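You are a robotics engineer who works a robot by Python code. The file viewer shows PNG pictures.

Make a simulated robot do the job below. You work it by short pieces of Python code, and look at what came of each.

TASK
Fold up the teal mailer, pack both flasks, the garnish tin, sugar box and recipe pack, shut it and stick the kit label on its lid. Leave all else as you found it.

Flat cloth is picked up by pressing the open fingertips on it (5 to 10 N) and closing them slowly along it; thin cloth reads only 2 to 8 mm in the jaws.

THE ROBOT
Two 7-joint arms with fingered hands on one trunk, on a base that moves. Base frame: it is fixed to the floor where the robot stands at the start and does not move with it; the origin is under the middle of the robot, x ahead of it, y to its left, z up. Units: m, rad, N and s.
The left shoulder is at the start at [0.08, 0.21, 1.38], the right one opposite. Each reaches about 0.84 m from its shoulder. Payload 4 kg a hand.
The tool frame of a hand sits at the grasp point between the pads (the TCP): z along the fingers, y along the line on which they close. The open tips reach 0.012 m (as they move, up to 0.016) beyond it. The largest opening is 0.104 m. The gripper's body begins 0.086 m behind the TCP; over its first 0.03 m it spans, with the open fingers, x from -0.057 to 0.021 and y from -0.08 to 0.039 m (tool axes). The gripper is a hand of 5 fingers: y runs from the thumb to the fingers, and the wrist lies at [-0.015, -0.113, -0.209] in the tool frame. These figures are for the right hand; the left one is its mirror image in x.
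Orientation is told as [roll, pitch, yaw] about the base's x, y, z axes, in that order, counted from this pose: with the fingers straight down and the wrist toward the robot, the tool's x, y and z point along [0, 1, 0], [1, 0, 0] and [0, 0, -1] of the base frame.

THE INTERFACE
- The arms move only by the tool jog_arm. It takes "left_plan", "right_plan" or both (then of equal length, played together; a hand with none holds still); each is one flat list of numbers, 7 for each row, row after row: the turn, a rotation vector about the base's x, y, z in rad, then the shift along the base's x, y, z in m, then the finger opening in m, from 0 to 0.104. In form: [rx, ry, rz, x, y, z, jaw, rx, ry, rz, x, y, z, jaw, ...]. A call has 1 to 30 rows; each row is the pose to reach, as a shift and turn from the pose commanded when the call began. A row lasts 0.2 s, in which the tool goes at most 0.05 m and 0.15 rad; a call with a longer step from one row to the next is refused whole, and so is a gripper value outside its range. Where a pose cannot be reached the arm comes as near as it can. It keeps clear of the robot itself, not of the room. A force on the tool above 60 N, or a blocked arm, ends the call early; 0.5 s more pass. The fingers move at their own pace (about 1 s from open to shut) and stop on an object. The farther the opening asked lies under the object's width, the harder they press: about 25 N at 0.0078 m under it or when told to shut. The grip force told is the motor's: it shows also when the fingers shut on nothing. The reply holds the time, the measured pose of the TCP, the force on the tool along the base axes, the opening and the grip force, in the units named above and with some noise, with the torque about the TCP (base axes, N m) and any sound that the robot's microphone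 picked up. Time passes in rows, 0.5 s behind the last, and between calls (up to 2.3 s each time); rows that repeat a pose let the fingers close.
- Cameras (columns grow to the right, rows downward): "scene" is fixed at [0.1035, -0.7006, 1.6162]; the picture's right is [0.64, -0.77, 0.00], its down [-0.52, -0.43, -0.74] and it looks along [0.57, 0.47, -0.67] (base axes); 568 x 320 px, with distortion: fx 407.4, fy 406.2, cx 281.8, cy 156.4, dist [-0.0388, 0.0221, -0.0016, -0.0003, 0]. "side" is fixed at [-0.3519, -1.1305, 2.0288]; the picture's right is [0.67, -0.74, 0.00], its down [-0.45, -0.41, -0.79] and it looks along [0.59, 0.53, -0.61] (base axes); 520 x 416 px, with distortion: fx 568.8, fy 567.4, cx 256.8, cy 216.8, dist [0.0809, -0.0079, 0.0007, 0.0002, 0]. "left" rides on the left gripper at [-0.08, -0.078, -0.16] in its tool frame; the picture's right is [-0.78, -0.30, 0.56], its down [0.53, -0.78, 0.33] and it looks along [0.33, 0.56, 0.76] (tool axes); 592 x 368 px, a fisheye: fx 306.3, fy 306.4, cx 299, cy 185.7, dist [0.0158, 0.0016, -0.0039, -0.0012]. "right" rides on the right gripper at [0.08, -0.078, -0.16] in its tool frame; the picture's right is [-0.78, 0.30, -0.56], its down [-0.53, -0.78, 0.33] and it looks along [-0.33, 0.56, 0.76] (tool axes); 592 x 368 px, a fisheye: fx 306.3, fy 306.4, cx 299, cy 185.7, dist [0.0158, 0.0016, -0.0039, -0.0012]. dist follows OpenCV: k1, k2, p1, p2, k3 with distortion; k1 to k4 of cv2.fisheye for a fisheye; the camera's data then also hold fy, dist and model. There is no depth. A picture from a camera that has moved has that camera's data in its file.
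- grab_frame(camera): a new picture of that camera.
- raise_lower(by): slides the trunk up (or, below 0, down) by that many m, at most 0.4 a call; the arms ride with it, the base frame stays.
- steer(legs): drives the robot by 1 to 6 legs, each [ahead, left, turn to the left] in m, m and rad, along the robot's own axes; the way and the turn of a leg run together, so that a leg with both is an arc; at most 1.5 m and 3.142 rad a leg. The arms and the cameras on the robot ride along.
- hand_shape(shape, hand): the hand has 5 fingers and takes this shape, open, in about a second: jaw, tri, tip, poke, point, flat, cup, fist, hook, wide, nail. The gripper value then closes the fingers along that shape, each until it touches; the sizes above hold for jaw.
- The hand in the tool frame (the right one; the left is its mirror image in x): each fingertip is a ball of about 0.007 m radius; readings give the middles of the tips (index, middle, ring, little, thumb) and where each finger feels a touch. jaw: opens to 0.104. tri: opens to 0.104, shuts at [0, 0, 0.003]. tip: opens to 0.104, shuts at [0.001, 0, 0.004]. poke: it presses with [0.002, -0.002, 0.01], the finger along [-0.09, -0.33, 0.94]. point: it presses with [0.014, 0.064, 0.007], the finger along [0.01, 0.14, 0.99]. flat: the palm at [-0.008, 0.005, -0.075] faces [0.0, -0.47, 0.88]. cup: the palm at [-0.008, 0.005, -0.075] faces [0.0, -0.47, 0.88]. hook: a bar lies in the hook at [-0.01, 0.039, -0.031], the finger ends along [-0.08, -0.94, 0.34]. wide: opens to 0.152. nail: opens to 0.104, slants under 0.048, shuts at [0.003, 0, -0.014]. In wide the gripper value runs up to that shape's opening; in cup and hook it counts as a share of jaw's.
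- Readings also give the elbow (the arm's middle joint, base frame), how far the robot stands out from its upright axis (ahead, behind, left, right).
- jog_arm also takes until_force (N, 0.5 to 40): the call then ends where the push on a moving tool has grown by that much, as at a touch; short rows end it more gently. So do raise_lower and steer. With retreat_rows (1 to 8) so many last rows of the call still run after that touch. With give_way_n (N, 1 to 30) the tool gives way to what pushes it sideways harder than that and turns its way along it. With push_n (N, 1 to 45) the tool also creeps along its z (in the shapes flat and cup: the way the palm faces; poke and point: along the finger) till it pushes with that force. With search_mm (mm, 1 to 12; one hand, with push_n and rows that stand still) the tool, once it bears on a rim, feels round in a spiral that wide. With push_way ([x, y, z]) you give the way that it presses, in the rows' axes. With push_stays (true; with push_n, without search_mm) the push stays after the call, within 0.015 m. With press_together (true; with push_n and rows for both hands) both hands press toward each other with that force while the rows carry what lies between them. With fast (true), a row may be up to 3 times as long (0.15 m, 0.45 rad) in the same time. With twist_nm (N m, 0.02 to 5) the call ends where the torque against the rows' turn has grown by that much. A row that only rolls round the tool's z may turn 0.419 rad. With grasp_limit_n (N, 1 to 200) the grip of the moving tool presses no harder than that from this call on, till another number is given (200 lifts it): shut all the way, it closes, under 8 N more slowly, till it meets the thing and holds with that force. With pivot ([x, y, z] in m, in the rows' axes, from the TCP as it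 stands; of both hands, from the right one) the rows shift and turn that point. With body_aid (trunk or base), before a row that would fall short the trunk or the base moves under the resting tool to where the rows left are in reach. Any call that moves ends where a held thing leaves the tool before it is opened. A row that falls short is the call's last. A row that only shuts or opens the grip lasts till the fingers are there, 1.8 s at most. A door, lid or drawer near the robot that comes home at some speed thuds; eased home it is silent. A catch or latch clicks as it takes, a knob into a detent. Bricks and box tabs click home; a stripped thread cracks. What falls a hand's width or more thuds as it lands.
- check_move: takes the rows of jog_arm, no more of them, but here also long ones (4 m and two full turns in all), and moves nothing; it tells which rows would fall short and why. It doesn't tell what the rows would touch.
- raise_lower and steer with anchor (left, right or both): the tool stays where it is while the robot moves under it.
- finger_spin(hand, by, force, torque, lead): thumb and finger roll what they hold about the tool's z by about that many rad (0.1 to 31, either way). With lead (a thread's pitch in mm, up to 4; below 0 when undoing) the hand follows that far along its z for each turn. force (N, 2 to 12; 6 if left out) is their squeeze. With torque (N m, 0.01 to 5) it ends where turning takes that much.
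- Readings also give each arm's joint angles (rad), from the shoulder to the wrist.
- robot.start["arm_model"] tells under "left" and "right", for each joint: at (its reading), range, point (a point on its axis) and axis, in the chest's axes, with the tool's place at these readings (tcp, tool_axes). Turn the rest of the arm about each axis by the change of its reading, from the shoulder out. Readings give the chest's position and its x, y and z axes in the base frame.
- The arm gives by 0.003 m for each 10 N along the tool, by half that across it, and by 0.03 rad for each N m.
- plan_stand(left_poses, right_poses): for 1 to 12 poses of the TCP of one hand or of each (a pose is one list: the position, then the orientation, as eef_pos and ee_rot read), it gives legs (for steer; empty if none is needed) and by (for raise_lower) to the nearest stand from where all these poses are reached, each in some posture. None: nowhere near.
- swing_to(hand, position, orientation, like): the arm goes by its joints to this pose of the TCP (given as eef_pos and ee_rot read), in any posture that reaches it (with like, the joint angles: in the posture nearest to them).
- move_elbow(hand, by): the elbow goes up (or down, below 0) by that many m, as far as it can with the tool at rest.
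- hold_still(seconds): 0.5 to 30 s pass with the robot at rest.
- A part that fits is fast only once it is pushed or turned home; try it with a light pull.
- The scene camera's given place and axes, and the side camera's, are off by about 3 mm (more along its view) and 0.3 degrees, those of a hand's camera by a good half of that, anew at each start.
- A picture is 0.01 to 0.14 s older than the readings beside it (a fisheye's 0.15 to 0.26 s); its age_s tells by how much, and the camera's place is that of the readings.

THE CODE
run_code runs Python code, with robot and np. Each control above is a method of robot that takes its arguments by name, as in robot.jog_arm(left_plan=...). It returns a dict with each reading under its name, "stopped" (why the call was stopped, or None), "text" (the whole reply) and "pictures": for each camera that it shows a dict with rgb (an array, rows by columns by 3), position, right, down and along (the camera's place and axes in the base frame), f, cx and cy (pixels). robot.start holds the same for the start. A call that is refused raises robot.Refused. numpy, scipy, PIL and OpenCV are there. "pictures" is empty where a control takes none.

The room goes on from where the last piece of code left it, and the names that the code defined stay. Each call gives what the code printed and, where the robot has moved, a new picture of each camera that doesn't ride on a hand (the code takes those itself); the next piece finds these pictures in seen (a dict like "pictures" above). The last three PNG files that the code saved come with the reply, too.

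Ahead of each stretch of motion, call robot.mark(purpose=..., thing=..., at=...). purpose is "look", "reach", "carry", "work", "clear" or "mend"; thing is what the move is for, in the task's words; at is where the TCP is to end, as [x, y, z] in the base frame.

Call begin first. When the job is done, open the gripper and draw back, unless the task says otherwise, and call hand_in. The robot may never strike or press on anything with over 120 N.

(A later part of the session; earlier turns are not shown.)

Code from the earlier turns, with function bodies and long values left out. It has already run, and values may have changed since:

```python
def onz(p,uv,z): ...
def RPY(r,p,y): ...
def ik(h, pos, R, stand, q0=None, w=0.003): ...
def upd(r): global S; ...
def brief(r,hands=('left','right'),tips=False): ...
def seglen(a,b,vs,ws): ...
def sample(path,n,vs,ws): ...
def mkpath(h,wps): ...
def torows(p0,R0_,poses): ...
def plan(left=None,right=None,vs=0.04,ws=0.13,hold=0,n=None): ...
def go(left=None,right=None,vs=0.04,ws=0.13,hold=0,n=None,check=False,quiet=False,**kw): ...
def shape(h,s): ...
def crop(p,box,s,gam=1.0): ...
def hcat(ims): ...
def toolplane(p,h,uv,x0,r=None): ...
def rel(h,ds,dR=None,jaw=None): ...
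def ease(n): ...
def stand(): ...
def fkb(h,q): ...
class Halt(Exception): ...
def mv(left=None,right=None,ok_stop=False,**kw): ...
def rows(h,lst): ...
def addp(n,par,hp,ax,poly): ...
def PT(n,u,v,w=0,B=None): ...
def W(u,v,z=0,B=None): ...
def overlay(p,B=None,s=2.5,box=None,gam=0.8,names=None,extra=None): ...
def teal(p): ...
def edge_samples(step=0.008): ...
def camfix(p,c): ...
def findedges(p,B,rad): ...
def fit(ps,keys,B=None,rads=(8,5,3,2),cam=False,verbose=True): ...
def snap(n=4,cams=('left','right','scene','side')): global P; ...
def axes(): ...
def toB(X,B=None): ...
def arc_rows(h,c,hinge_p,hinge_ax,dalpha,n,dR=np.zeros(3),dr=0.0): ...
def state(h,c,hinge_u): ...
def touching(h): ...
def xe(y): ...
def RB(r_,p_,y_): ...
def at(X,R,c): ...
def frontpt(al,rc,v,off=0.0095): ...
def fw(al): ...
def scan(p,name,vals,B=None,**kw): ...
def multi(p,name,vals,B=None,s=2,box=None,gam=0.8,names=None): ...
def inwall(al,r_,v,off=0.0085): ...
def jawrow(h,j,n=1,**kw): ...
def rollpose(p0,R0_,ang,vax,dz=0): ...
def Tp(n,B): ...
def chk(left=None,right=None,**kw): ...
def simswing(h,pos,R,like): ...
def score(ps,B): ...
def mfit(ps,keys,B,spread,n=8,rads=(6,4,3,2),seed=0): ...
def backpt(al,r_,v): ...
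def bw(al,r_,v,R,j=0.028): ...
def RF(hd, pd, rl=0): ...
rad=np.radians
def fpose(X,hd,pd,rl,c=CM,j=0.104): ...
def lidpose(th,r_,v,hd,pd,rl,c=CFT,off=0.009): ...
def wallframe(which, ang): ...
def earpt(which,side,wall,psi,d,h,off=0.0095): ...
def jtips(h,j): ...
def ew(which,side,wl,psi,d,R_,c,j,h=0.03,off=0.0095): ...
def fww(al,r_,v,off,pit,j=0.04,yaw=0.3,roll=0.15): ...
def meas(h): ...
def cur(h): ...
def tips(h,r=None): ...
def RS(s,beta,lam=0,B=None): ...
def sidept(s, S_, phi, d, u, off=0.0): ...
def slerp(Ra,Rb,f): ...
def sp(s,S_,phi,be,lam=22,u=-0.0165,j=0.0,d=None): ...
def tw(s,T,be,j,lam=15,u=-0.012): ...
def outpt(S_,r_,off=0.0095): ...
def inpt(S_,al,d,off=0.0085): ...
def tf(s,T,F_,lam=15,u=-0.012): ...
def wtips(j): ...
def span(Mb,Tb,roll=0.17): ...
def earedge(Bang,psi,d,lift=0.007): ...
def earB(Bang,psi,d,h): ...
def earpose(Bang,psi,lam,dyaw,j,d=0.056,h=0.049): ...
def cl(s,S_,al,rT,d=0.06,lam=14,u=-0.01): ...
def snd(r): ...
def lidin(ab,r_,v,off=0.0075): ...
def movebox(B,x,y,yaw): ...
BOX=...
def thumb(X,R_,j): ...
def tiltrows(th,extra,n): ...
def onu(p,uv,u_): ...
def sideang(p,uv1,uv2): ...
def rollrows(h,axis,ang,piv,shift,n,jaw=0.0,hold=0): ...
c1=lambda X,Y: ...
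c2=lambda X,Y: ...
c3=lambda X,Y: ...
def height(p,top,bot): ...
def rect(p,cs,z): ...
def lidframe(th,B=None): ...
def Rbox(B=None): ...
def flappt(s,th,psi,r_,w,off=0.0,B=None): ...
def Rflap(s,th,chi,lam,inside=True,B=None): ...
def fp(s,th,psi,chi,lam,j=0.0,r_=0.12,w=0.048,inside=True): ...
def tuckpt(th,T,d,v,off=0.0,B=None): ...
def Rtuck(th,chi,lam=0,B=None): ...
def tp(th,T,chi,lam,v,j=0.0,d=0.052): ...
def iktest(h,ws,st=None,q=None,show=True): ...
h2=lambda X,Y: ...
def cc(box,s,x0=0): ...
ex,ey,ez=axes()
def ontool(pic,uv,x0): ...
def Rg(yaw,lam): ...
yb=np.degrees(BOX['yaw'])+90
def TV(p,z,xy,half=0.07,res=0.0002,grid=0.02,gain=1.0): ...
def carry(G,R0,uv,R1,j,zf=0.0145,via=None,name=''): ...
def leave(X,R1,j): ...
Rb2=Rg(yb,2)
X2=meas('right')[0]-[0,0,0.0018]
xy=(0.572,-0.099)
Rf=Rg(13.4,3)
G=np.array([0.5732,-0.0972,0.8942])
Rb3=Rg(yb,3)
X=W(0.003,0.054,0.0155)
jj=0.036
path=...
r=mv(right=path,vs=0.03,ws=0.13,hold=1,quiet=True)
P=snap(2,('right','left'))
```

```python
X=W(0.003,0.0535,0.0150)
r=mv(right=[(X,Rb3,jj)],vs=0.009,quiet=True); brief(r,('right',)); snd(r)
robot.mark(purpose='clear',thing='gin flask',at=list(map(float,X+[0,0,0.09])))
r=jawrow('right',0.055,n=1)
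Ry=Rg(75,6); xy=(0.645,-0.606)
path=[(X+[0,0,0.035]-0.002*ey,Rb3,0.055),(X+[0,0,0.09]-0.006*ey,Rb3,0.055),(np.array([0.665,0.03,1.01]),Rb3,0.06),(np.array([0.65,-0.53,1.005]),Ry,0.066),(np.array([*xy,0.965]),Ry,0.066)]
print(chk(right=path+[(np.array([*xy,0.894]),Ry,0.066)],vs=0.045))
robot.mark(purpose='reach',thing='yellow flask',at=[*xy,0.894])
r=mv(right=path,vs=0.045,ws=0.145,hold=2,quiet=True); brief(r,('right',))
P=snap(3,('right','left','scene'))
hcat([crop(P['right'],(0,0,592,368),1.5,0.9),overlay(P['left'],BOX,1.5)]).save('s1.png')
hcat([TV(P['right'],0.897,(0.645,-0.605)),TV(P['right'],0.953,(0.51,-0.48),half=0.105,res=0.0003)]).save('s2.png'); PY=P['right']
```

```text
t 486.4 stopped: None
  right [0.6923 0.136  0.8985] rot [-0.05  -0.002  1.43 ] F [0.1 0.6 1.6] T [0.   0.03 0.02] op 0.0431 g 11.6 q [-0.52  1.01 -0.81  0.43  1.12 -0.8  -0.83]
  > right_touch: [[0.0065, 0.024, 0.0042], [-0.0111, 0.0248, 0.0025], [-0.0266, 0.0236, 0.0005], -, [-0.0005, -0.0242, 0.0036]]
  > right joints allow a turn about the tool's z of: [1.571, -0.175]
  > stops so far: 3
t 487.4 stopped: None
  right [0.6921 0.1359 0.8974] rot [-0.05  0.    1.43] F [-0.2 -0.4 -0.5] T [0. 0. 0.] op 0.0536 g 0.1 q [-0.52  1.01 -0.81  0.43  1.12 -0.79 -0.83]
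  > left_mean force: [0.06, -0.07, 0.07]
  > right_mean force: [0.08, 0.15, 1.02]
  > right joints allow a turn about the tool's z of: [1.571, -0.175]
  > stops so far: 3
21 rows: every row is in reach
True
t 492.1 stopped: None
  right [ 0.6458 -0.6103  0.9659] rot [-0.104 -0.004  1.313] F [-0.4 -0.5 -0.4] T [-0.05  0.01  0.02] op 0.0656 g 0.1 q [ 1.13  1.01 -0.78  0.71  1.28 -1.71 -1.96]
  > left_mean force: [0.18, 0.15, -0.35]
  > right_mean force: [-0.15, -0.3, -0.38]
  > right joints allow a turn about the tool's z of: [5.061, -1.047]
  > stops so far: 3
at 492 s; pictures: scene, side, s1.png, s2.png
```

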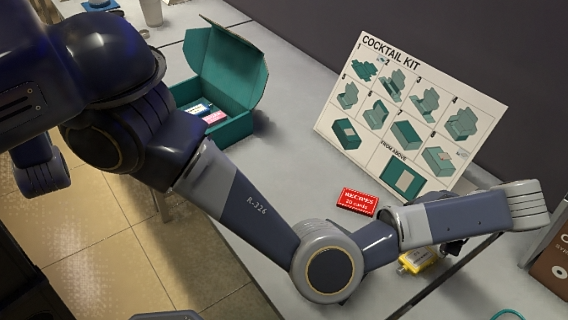

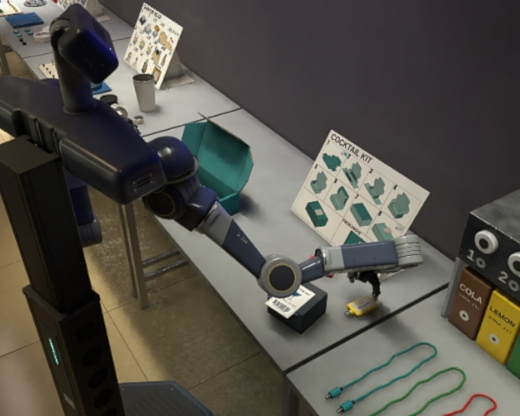

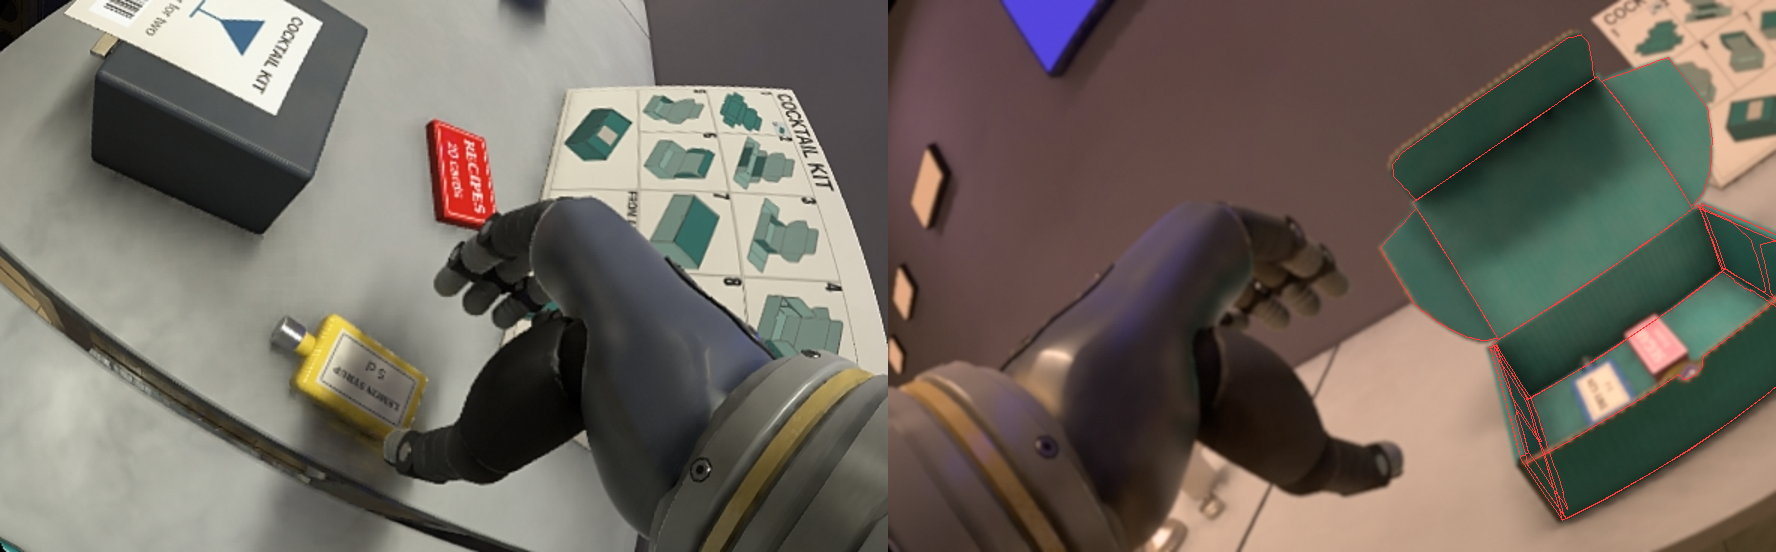

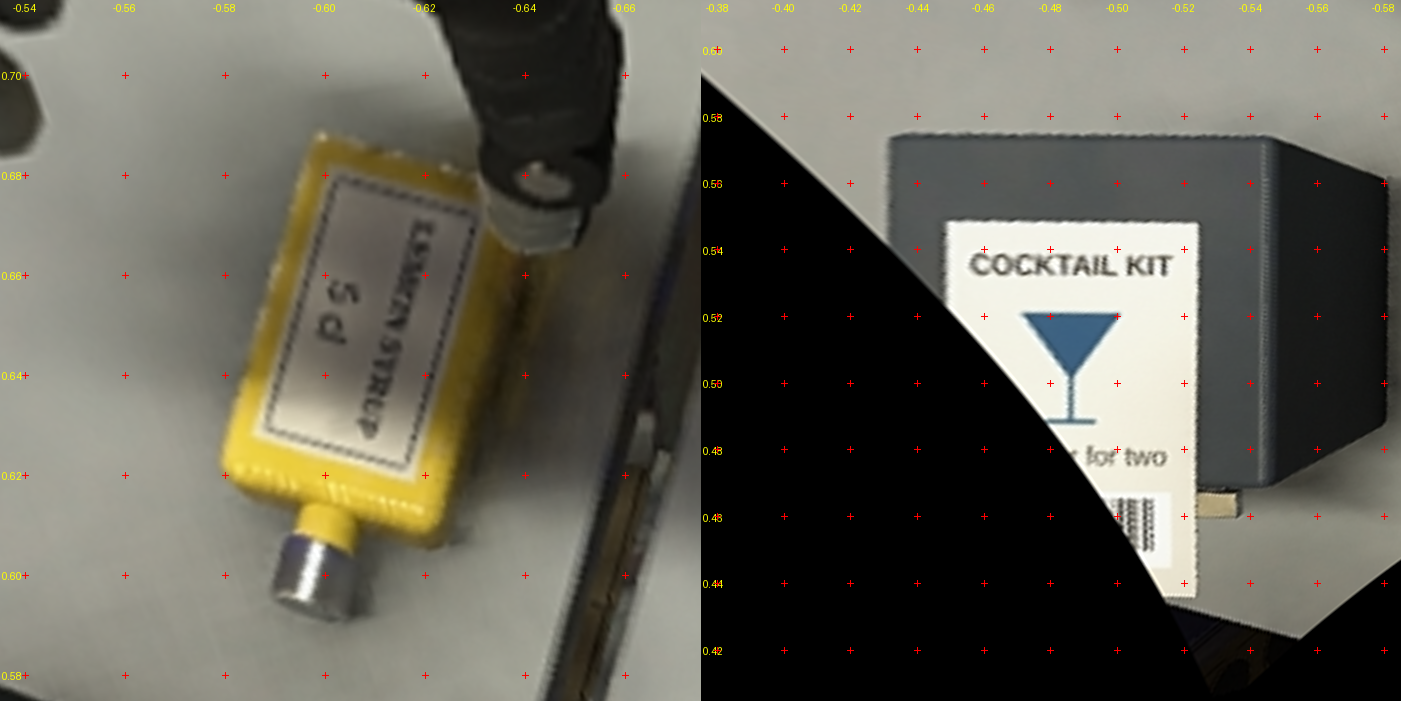

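```python
Ry=Rg(74.5,5); G=np.array([0.6465,-0.608,0.8945])
r=mv(right=[(G+[0,0,0.025],Ry,0.064),(G,Ry,0.062)],vs=0.02,quiet=True); brief(r,('right',))
r=jawrow('right',0.036,n=1,grasp_limit_n=12); print(r['right_fingertips'])
P=snap(2,('right',)); crop(P['right'],(150,80,450,368),3,0.9).save('s1.png')
```

```text
t 494.0 stopped: None
  right [ 0.6467 -0.6032  0.8949] rot [-0.091  0.004  1.298] F [-0.5  1.5  0.7] T [-0.04  0.02  0.01] op 0.0621 g 0.1 q [ 1.05  0.96 -0.77  0.52  1.24 -1.58 -2.09]
  > right joints allow a turn about the tool's z of: [4.712, -0.349]
  > stops so far: 3
t 495.1 stopped: None
  right [ 0.647  -0.6036  0.8947] rot [-0.09   0.004  1.298] F [-0.7  0.5  0.3] T [ 0.    0.04 -0.05] op 0.0422 g 12.3 q [ 1.05  0.96 -0.77  0.51  1.24 -1.58 -2.09]
  > left_mean force: [-0.09, -0.18, 0.03]
  > right_mean force: [-0.01, -0.03, 0.06]
  > right_touch: [[0.006, 0.0246, 0.0046], [-0.0103, 0.0234, 0.0041], [-0.0272, 0.0227, -0.0007], -, [0.0013, -0.0238, 0.0029]]
  > right joints allow a turn about the tool's z of: [4.712, -0.349]
  > stops so far: 3
[[0.0062, 0.029, 0.0041], [-0.0106, 0.0287, 0.0036], [-0.0279, 0.0272, 0.0001], [-0.0437, 0.0259, -0.0117], [0.001, -0.0287, 0.003]]
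at 495 s; pictures: scene, side, s1.png
```

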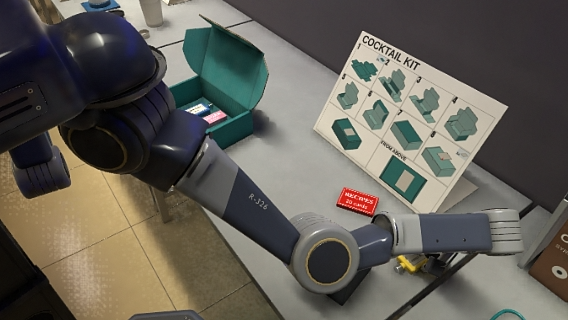

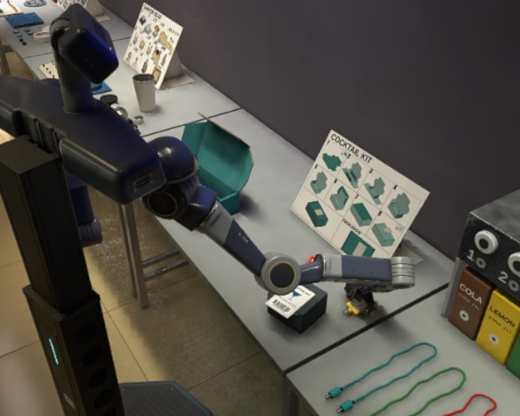

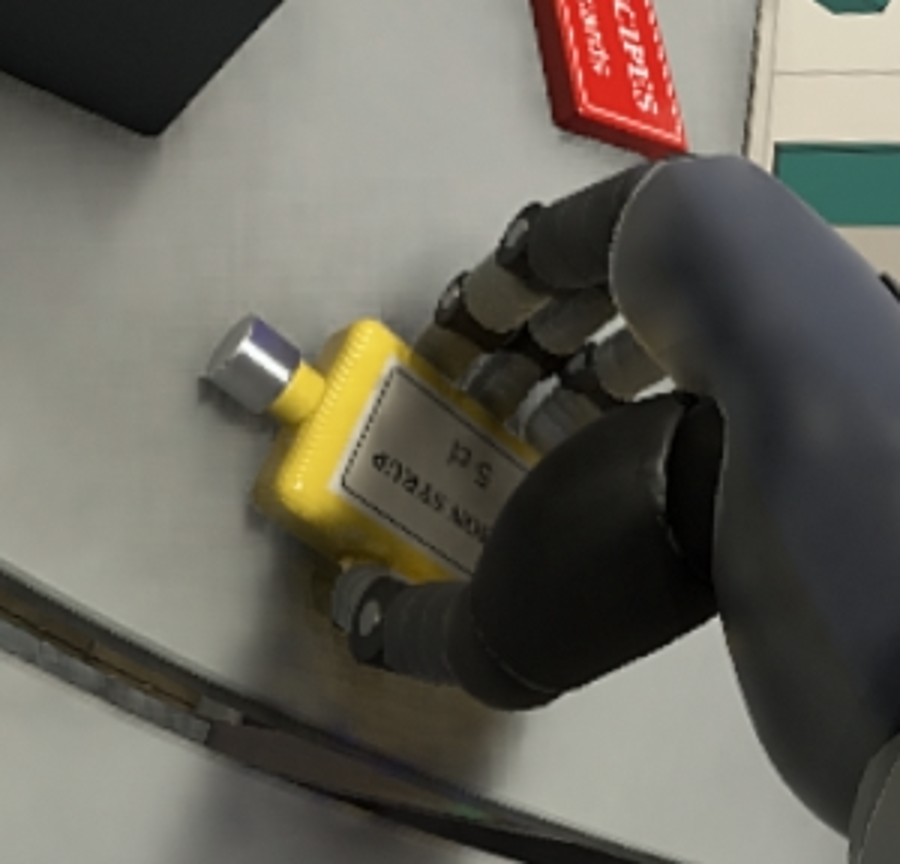

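```python
Rb5=Rg(yb,5); X=W(0.016,-0.066,0.0147); G=meas('right')[0]
path=[(G+[0,0,0.02],Ry,jj),(np.array([0.655,-0.585,0.975]),Ry,jj),(np.array([0.66,-0.52,1.0]),Ry,jj),(np.array([X[0]-0.012,X[1]-0.05,1.003]),Rb5,jj),(np.array([X[0],X[1]+0.002,0.98]),Rb5,jj),(X+[0,0.002,0.035],Rb5,jj)]
print(chk(right=path+[(X,Rb5,jj)],vs=0.035,ws=0.13))
robot.mark(purpose='carry',thing='yellow flask',at=list(map(float,X)))
r=mv(right=path,vs=0.035,ws=0.13,hold=1,quiet=True); brief(r,('right',))
P=snap(2,('right','left')); hcat([overlay(P['right'],BOX,1.5),overlay(P['left'],BOX,1.5)]).save('s1.png'); print(toB(meas('right')[0]))
B3=mfit([P['right']],['x','y','yaw','F','B'],BOX,{'yaw':0.01,'x':0.002,'y':0.002},n=3); print(toB(meas('right')[0],B3))
```

```text
23 rows: every row is in reach
True
t 500.6 stopped: None
  right [0.6859 0.0159 0.9321] rot [-0.087 -0.007  1.423] F [ 0.1 -0.8 -1.2] T [-0.01  0.02  0.02] op 0.0412 g 12.0 q [-0.02  0.79 -0.97  1.09  0.95 -1.02 -0.7 ]
  > right_touch: [[0.0067, 0.0241, 0.0033], [-0.0114, 0.0237, 0.0038], [-0.0262, 0.0235, 0.0006], -, [-0.0003, -0.0246, 0.003]]
  > right joints allow a turn about the tool's z of: [2.618, -1.047]
  > stops so far: 3
[ 0.0146 -0.0657  0.0491]
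240 {'x': 0.6815, 'y': 0.0775, 'yaw': -0.1451, 'F': 90.8563, 'B': 89.7375}
[ 0.0133 -0.0603  0.0491]
at 501 s; pictures: scene, side, s1.png
```

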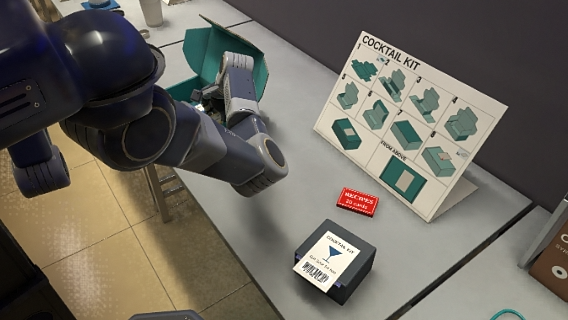

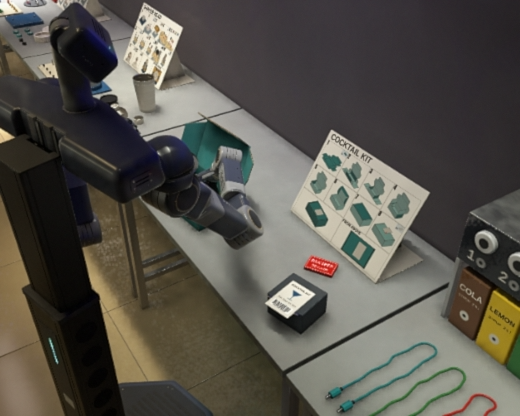

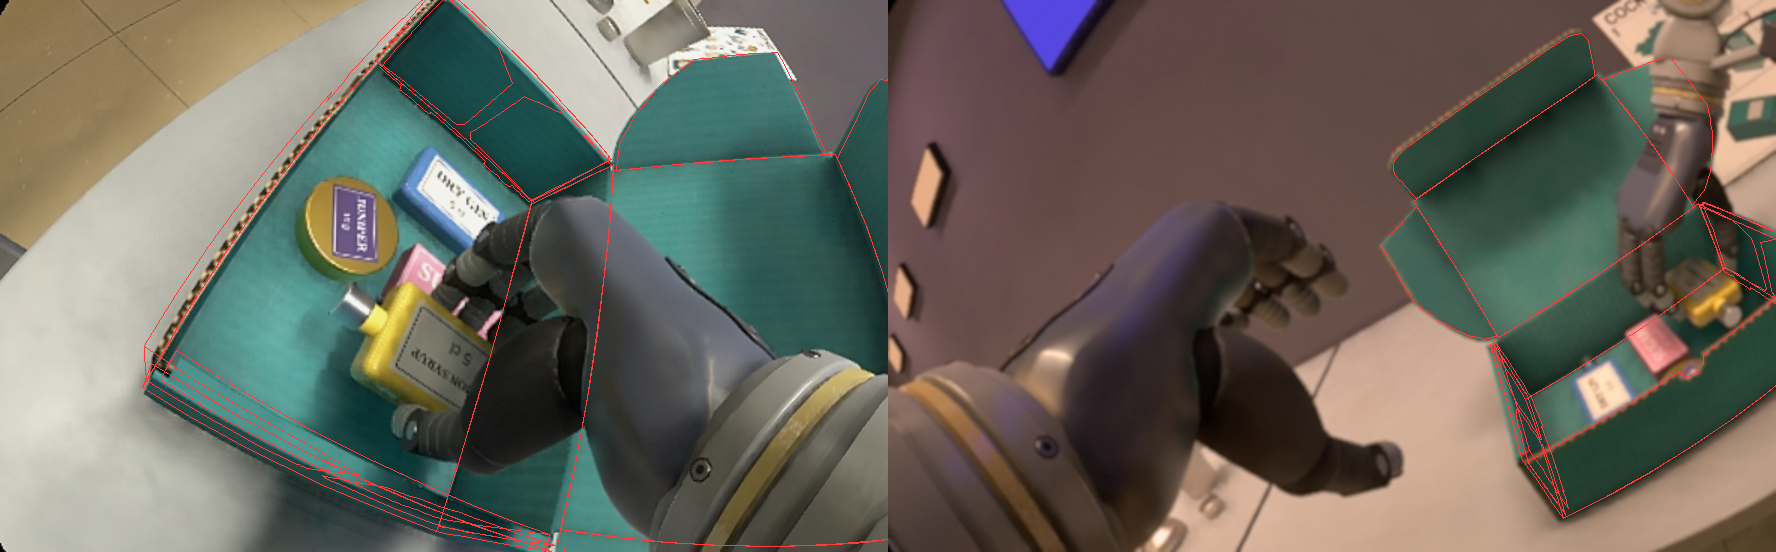

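```python
p=meas('right')[0]
im=TV(P['right'],0.899,(0.67,0.04),half=0.09,res=0.0002); im.save('s1.png')
h15=lambda X,Y:((X+.5)/1.5-.5,(Y+.5)/1.5-.5)
for uv,z in (((411,243),0.899),((388,283),0.899),((347,222),0.902)):
    print(toB(onz(P['right'],[h15(*uv)],z)[0])-toB(p))
crop(P['right'],(80,200,400,368),4,0.6).save('s2.png')
```

```text
[-0.0189  0.0698 -0.0331]
[-0.0213  0.0407 -0.0331]
[-0.0555  0.0534 -0.0301]
at 501 s; pictures: s1.png, s2.png
```

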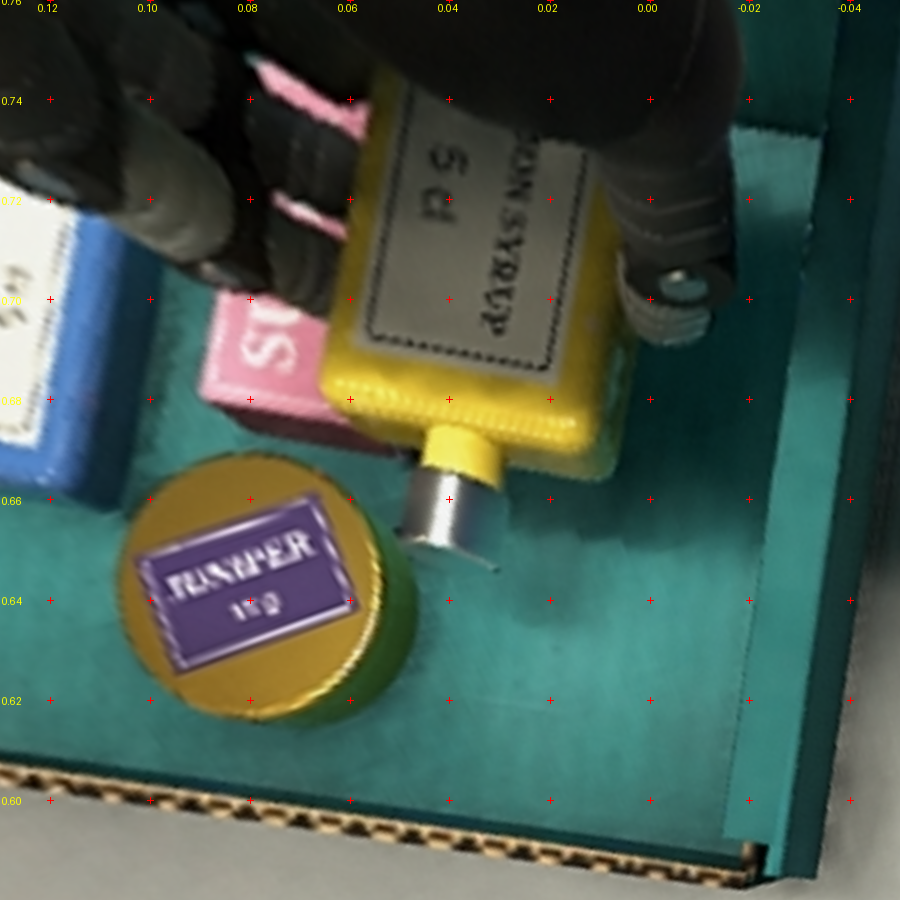

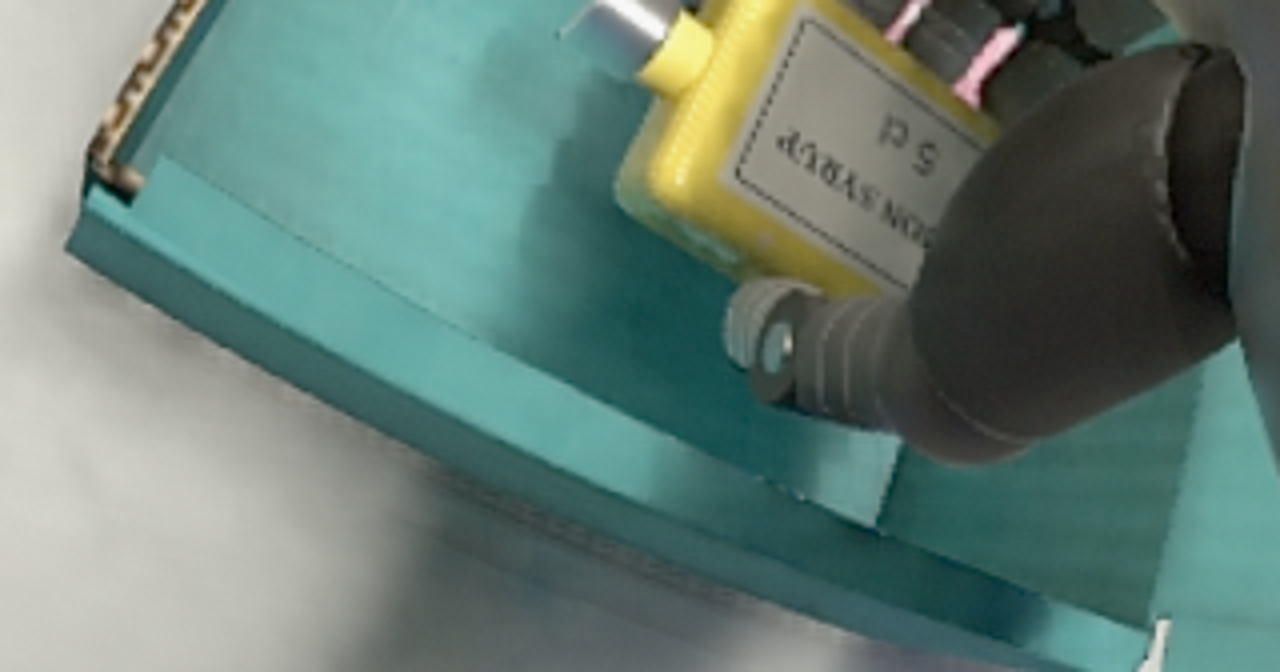

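```python
X=p-0.008*ey; X[2]=0.8977
r=mv(right=[(X+[0,0,0.018],Rb5,jj),(X,Rb5,jj)],vs=0.008,quiet=True); brief(r,('right',)); snd(r)
P=snap(2,('right','left')); hcat([overlay(P['right'],BOX,1.5),overlay(P['left'],BOX,1.5)]).save('s1.png')
```

```text
t 502.0 stopped: None
  right [0.6857 0.0083 0.8987] rot [-0.087  0.001  1.433] F [0.3 1.7 2.5] T [-0.09  0.01  0.01] op 0.041 g 12.3 q [-0.01  0.76 -1.    1.02  0.98 -0.96 -0.77]
  > right_touch: [[0.0058, 0.0246, 0.0034], [-0.0104, 0.0306, 0.0027], [-0.0272, 0.0236, -0.0003], -, [0.0004, -0.0234, 0.0025]]
  > right joints allow a turn about the tool's z of: [2.618, -0.873]
  > stops so far: 3
at 502 s; pictures: scene, side, s1.png
```

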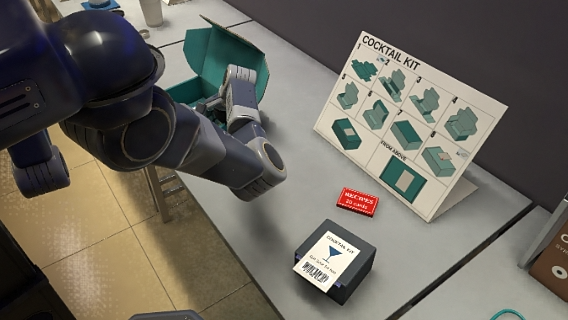

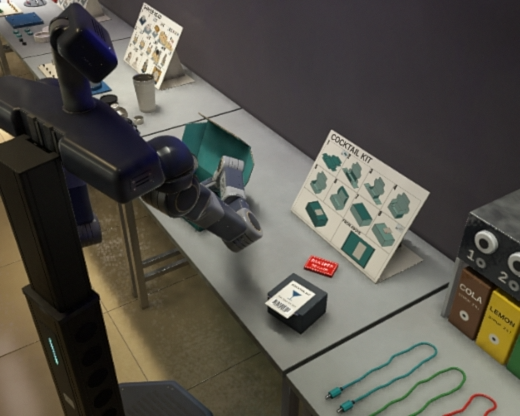

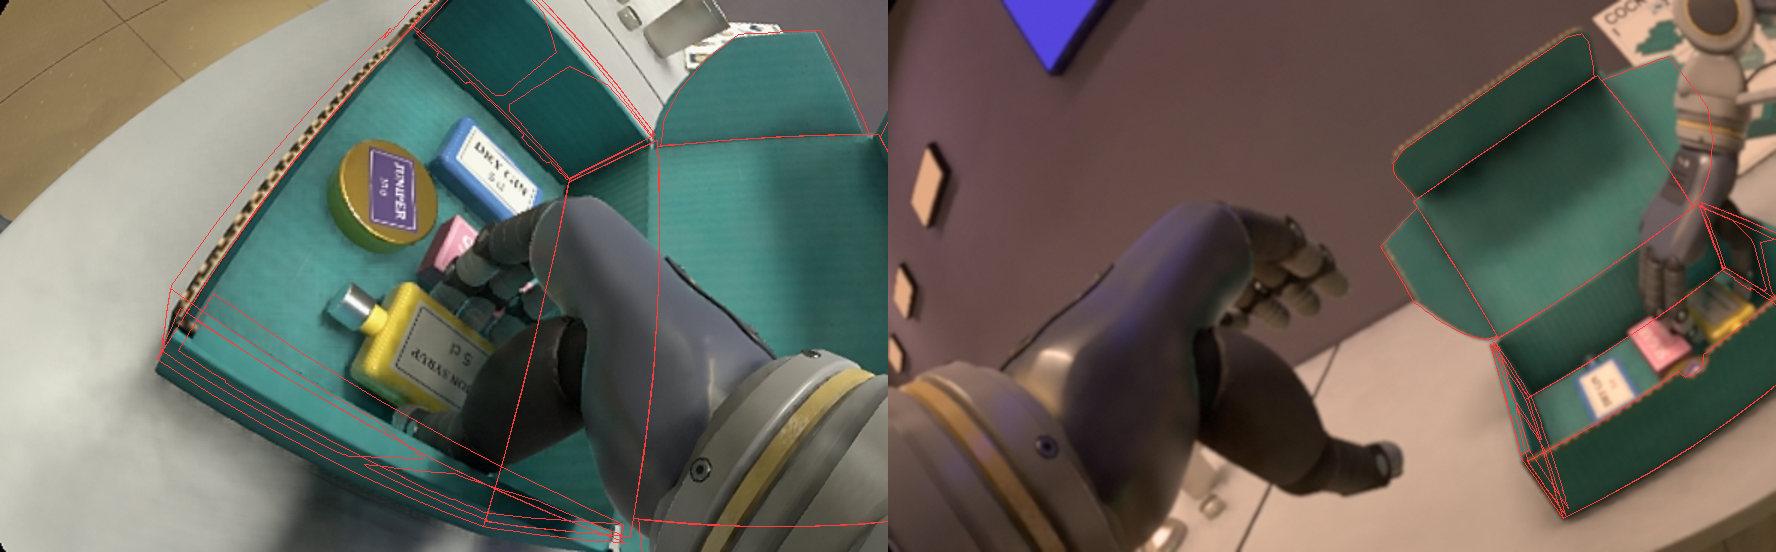

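```python
X=meas('right')[0]
robot.mark(purpose='clear',thing='yellow flask',at=list(map(float,X+[0,0,0.09])))
r=jawrow('right',0.05,n=1)
Rr_=Rg(16,1); xy=(0.710,-0.418)
path=[(X+[0,0,0.022]+0.001*ey,Rb5,0.05),(X+[0,0,0.04]+0.008*ey,Rb5,0.05),(X+[0,0,0.095]+0.008*ey,Rb5,0.05),(np.array([0.675,-0.10,1.005]),slerp(Rb5,Rr_,0.15),0.06),(np.array([0.70,-0.36,0.99]),slerp(Rb5,Rr_,0.9),0.074),(np.array([*xy,0.955]),Rr_,0.076)]
print(chk(right=path+[(np.array([*xy,0.892]),Rr_,0.076)],vs=0.04))
robot.mark(purpose='reach',thing='recipe pack',at=[*xy,0.892])
r=mv(right=path,vs=0.036,ws=0.145,hold=2,quiet=True); brief(r,('right',))
P=snap(3,('right','left','scene','side'))
B2=mfit([P['left'],P['scene'],P['side']],['x','y','yaw','F','B','Lid','WL','WR','T'],BOX,{'yaw':0.01,'x':0.002,'y':0.002},n=3)
hcat([crop(P['right'],(0,0,592,368),1.5,0.9),overlay(P['left'],B2,1.5)]).save('s1.png')
hcat([TV(P['right'],0.890,(0.712,-0.425))]).save('s2.png')
```

```text
t 503.7 stopped: None
  right [0.6861 0.0088 0.8982] rot [-0.085  0.007  1.432] F [0.  0.7 0.7] T [-0.04  0.01 -0.02] op 0.0507 g 0.0 q [-0.02  0.76 -1.    1.02  0.98 -0.96 -0.77]
  > left_mean force: [-0.03, 0.06, 0.07]
  > right_mean force: [0.4, 0.92, 0.88]
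  > right_touch: [-, [-0.0109, 0.0462, 0.0009], -, -, [0.0016, -0.0524, -0.0519]]
  > right joints allow a turn about the tool's z of: [2.618, -0.873]
  > stops so far: 3
16 rows: every row is in reach
True
t 508.2 stopped: None
  right [ 0.7099 -0.418   0.9558] rot [-0.022 -0.002  0.28 ] F [ 0.4 -0.6 -0.2] T [0.   0.   0.02] op 0.0767 g 0.1 q [ 0.99  0.44 -0.78  1.56  0.58 -1.26 -0.44]
  > left_mean force: [0.0, -0.04, -0.07]
  > right_mean force: [-0.25, 0.04, 0.07]
  > right joints allow a turn about the tool's z of: [3.491, -2.618]
  > stops so far: 3
820 {'x': 0.6827, 'y': 0.0782, 'yaw': -0.1457, 'F': 83.6994, 'B': 86.9362, 'Lid': -18.4032, 'WL': 57.5326, 'WR': 25.6701, 'T': 68.4334}
at 508 s; pictures: scene, side, s1.png, s2.png
```

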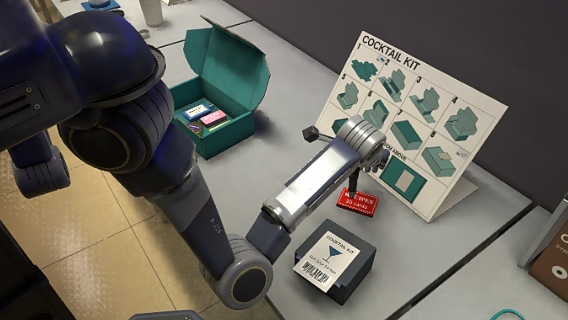

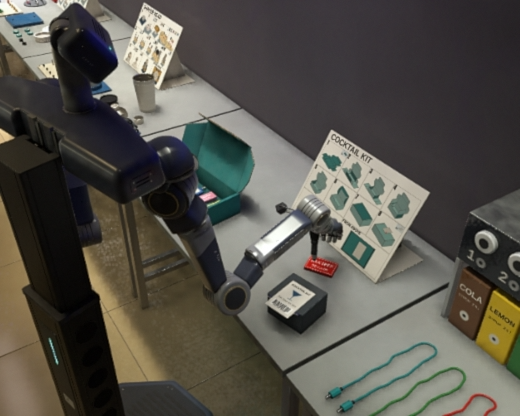

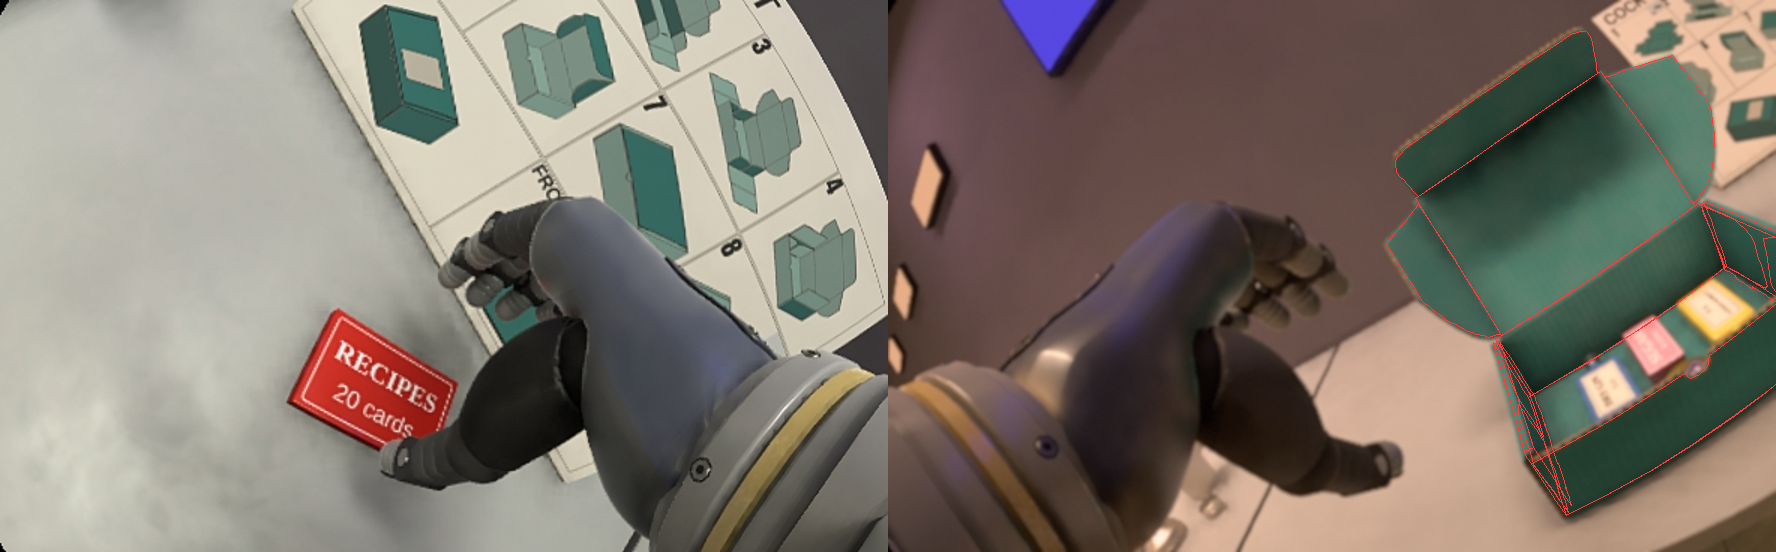

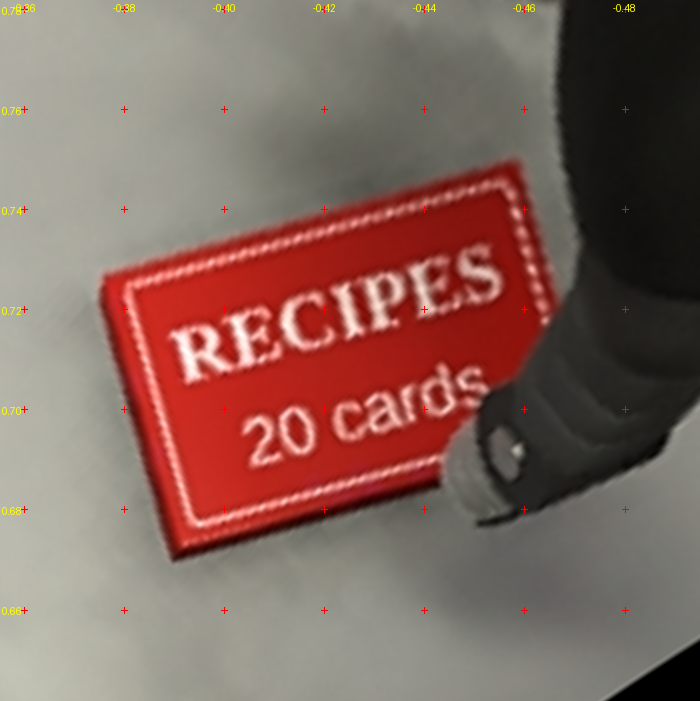

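```python
BOX.update({k:B2[k] for k in ('x','y','yaw')}); BOX.update(WL=56,WR=27,T=69,B=87.5,Lid=-20); ex,ey,ez=axes(); yb=np.degrees(BOX['yaw'])+90
Rr_=RPY(0,rad(-0.8),rad(15.3)); G=np.array([0.7100,-0.4205,0.8915])
print(Rr_[:,1])
r=mv(right=[(G+[0,0,0.025],Rr_,0.074),(G+[0,0,0.006],Rr_,0.072)],vs=0.02,quiet=True); brief(r,('right',))
r=mv(right=[(G-[0,0,0.002],Rr_,0.072)],vs=0.002,quiet=True,until_force=2.0,ok_stop=True); brief(r,('right',))
```

```text
[0.9645 0.2638 0.014 ]
t 509.3 stopped: None
  right [ 0.7098 -0.4211  0.8975] rot [ 0.002 -0.013  0.265] F [-0.2  0.3  0.6] T [ 0.01 -0.02  0.02] op 0.0739 g 0.1 q [ 1.02  0.38 -0.81  1.41  0.6  -1.1  -0.54]
  > right joints allow a turn about the tool's z of: [3.316, -2.094]
  > stops so far: 3
t 510.8 stopped: stopped in row 5 (right hand): the force on the tool changed by as much as was asked; the commanded pose now lies on the row's line, as far along as the tool got
  right [ 0.7102 -0.4203  0.8919] rot [ 0.002 -0.013  0.265] F [0.9 0.9 1. ] T [-0.06 -0.02  0.01] op 0.0738 g 0.0 q [ 1.02  0.38 -0.81  1.4   0.6  -1.09 -0.54]
  > right joints allow a turn about the tool's z of: [3.316, -1.92]
  > stops so far: 3
  > stopped in row 5 (right hand): the force on the tool changed by as much as was asked; the commanded pose now lies on the row's line, as far along as the tool got
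at 511 s; pictures: scene, side
```

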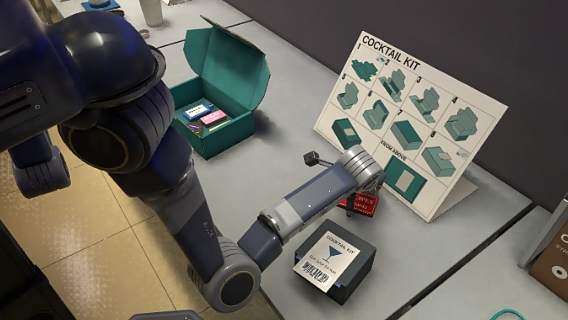

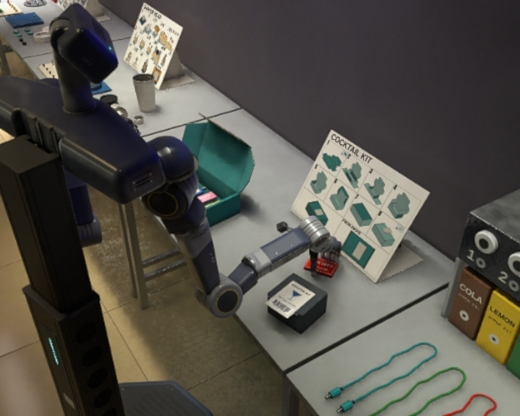

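```python
jj=0.046
r=jawrow('right',jj,n=1,grasp_limit_n=8); print(r['right_fingertips'])
P=snap(2,('right',)); crop(P['right'],(150,80,450,368),3,0.9).save('s1.png')
```

```text
t 512.1 stopped: None
  right [ 0.7102 -0.4196  0.8925] rot [ 0.002 -0.013  0.265] F [ 0.  -0.1  1.9] T [-0.03  0.04  0.  ] op 0.0524 g 7.4 q [ 1.01  0.38 -0.81  1.4   0.6  -1.09 -0.54]
  > left_mean force: [0.09, -0.1, 0.16]
  > right_mean force: [-0.22, 0.09, 1.27]
  > right_touch: [[0.0062, 0.0265, 0.0042], [-0.0106, 0.0274, 0.0047], [-0.0283, 0.0268, 0.0008], -, [0.001, -0.0318, 0.0036]]
  > right joints allow a turn about the tool's z of: [3.316, -1.92]
  > stops so far: 3
[[0.0058, 0.0325, 0.0049], [-0.0105, 0.0323, 0.0035], [-0.0286, 0.0327, -0.0005], [-0.042, 0.0283, -0.0127], [-0.0001, -0.0358, 0.0028]]
at 512 s; pictures: scene, side, s1.png
```

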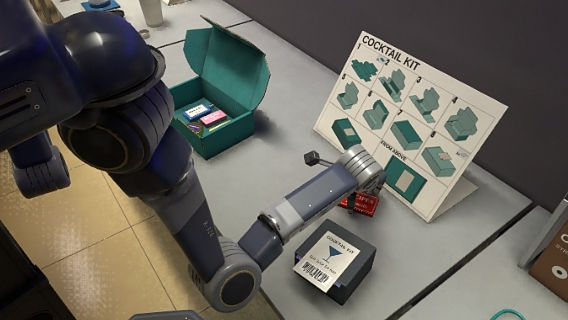

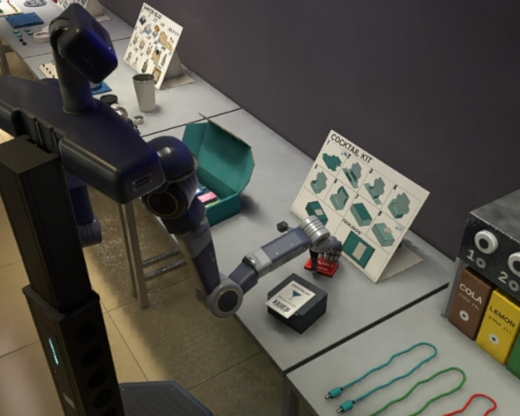

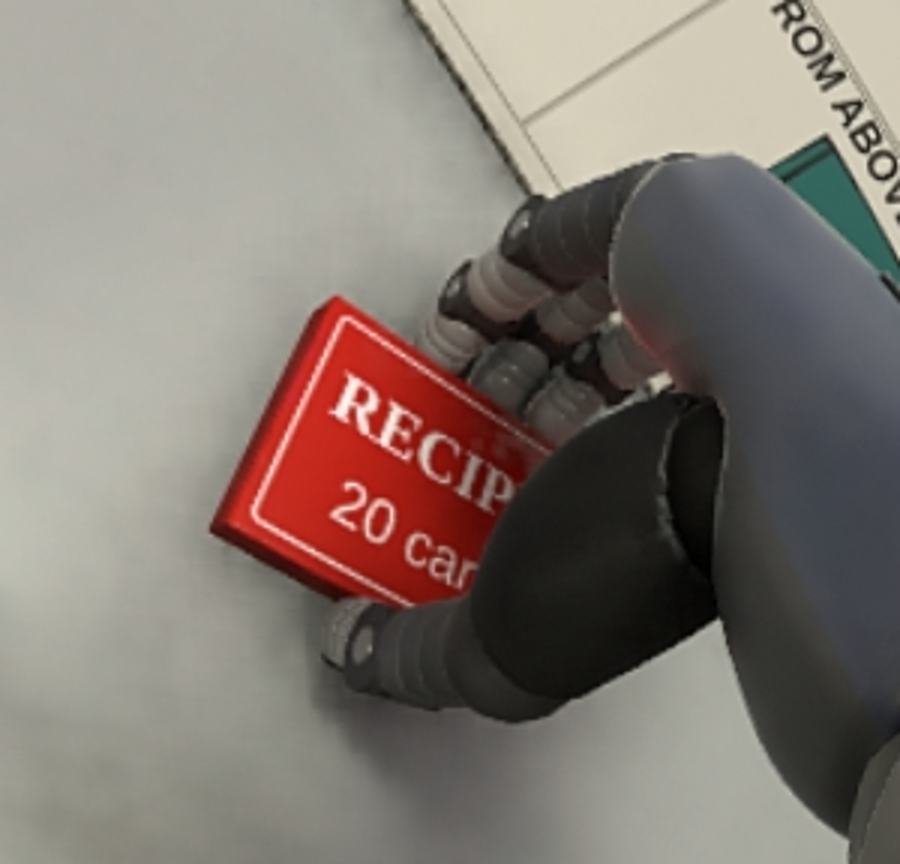

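```python
Ri=RPY(0,rad(-0.8),BOX['yaw']); G=meas('right')[0]; X=W(0.014,-0.003,0.0125+0.021)
robot.mark(purpose='carry',thing='recipe pack',at=list(map(float,X)))
path=[(np.array([0.705,-0.40,0.955]),Rr_,jj),(np.array([0.69,-0.25,1.0]),slerp(Rr_,Ri,0.4),jj),(np.array([X[0]-0.012,X[1]-0.04,1.003]),Ri,jj),(np.array([X[0]-0.004,X[1],0.985]),Ri,jj),(X+[0,0,0.025],Ri,jj)]
print(chk(right=path+[(X,Ri,jj)],vs=0.03))
r=mv(right=[(G+[0,0,0.018],Rr_,jj)],vs=0.007,quiet=True); brief(r,('right',))
if r['right_opening']>0.05:
    r=mv(right=path,vs=0.03,hold=1,quiet=True); brief(r,('right',))
P=snap(2,('right','left')); hcat([overlay(P['right'],BOX,1.5),overlay(P['left'],BOX,1.5)]).save('s1.png'); print(toB(meas('right')[0]))
```

```text
21 rows: every row is in reach
True
t 513.1 stopped: None
  right [ 0.71   -0.4208  0.9111] rot [ 0.002 -0.013  0.265] F [-0.7 -0.3  0.5] T [0.02 0.   0.03] op 0.0524 g 7.9 q [ 1.01  0.39 -0.8   1.45  0.59 -1.14 -0.51]
  > right_touch: [[0.006, 0.0271, 0.0039], [-0.0115, 0.0275, 0.0031], [-0.0283, 0.0272, 0.0006], -, [0.0004, -0.0309, 0.0031]]
  > right joints allow a turn about the tool's z of: [3.316, -2.269]
  > stops so far: 3
t 518.1 stopped: None
  right [0.6954 0.0755 0.9406] rot [-0.004 -0.015 -0.139] F [ 0.8  0.  -0.9] T [ 0.    0.   -0.02] op 0.0522 g 8.3 q [-0.58  0.9  -0.83  0.84 -0.03 -1.39  1.37]
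  > right_touch: [[0.0059, 0.0272, 0.0043], [-0.0116, 0.0275, 0.0043], [-0.0273, 0.027, 0.0009], -, [0.0001, -0.0313, 0.0023]]
  > right joints allow a turn about the tool's z of: [0.524, -2.094]
  > stops so far: 3
[ 0.013  -0.0009  0.0576]
at 518 s; pictures: scene, side, s1.png
```

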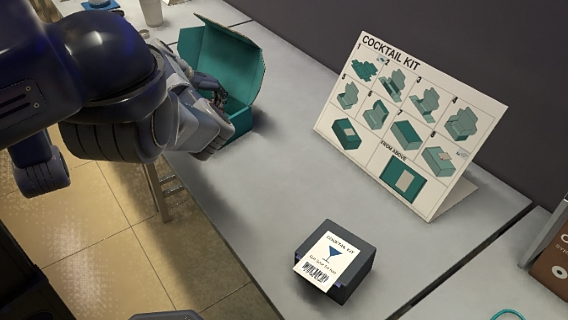

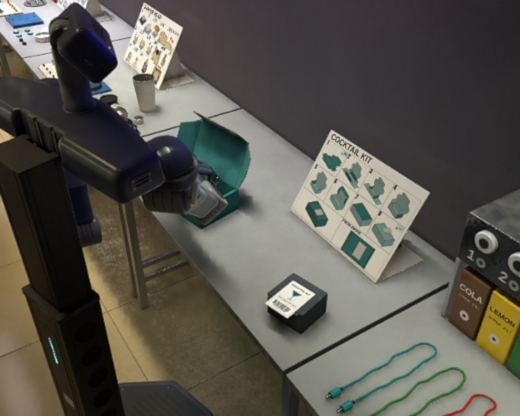

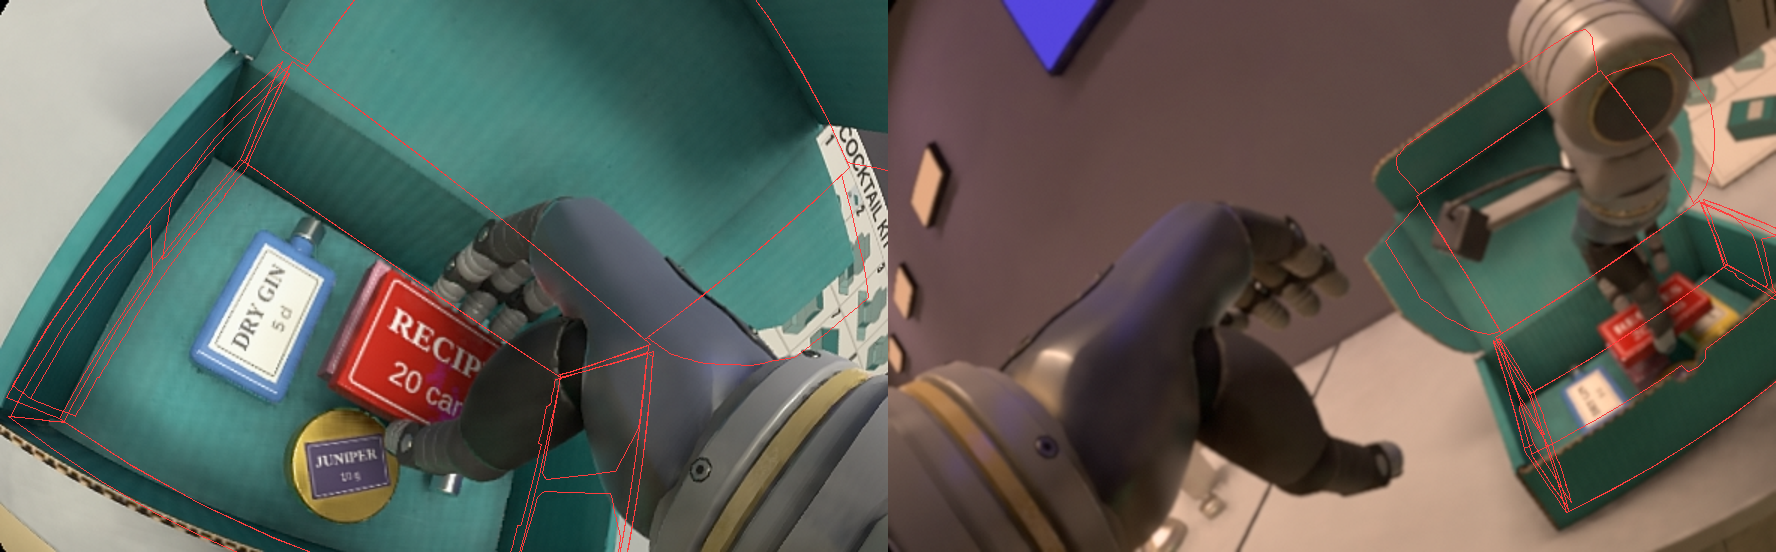

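```python
P=snap(3)
B2=mfit([P['right'],P['left'],P['scene'],P['side']],['x','y','yaw','F','B','Lid','WL','WR','T'],dict(BOX,y=0.095,x=0.68),{'yaw':0.02,'x':0.004,'y':0.004,'WR':12},n=6)
hcat([overlay(P['right'],B2,1.5),overlay(P['left'],B2,1.5)]).save('s1.png'); overlay(P['scene'],B2,5,(150,0,300,170)).save('s2.png'); print(toB(meas('right')[0],B2))
TV(P['right'],0.902,(0.68,0.11),half=0.10,res=0.00025).save('s3.png')
```

```text
701 {'x': 0.6838, 'y': 0.0932, 'yaw': -0.0807, 'F': 83.8503, 'B': 78.6043, 'Lid': -7.9478, 'WL': 54.3633, 'WR': 36.5906, 'T': 68.6391}
[ 0.013  -0.0167  0.0576]
at 518 s; pictures: s1.png, s2.png, s3.png
```

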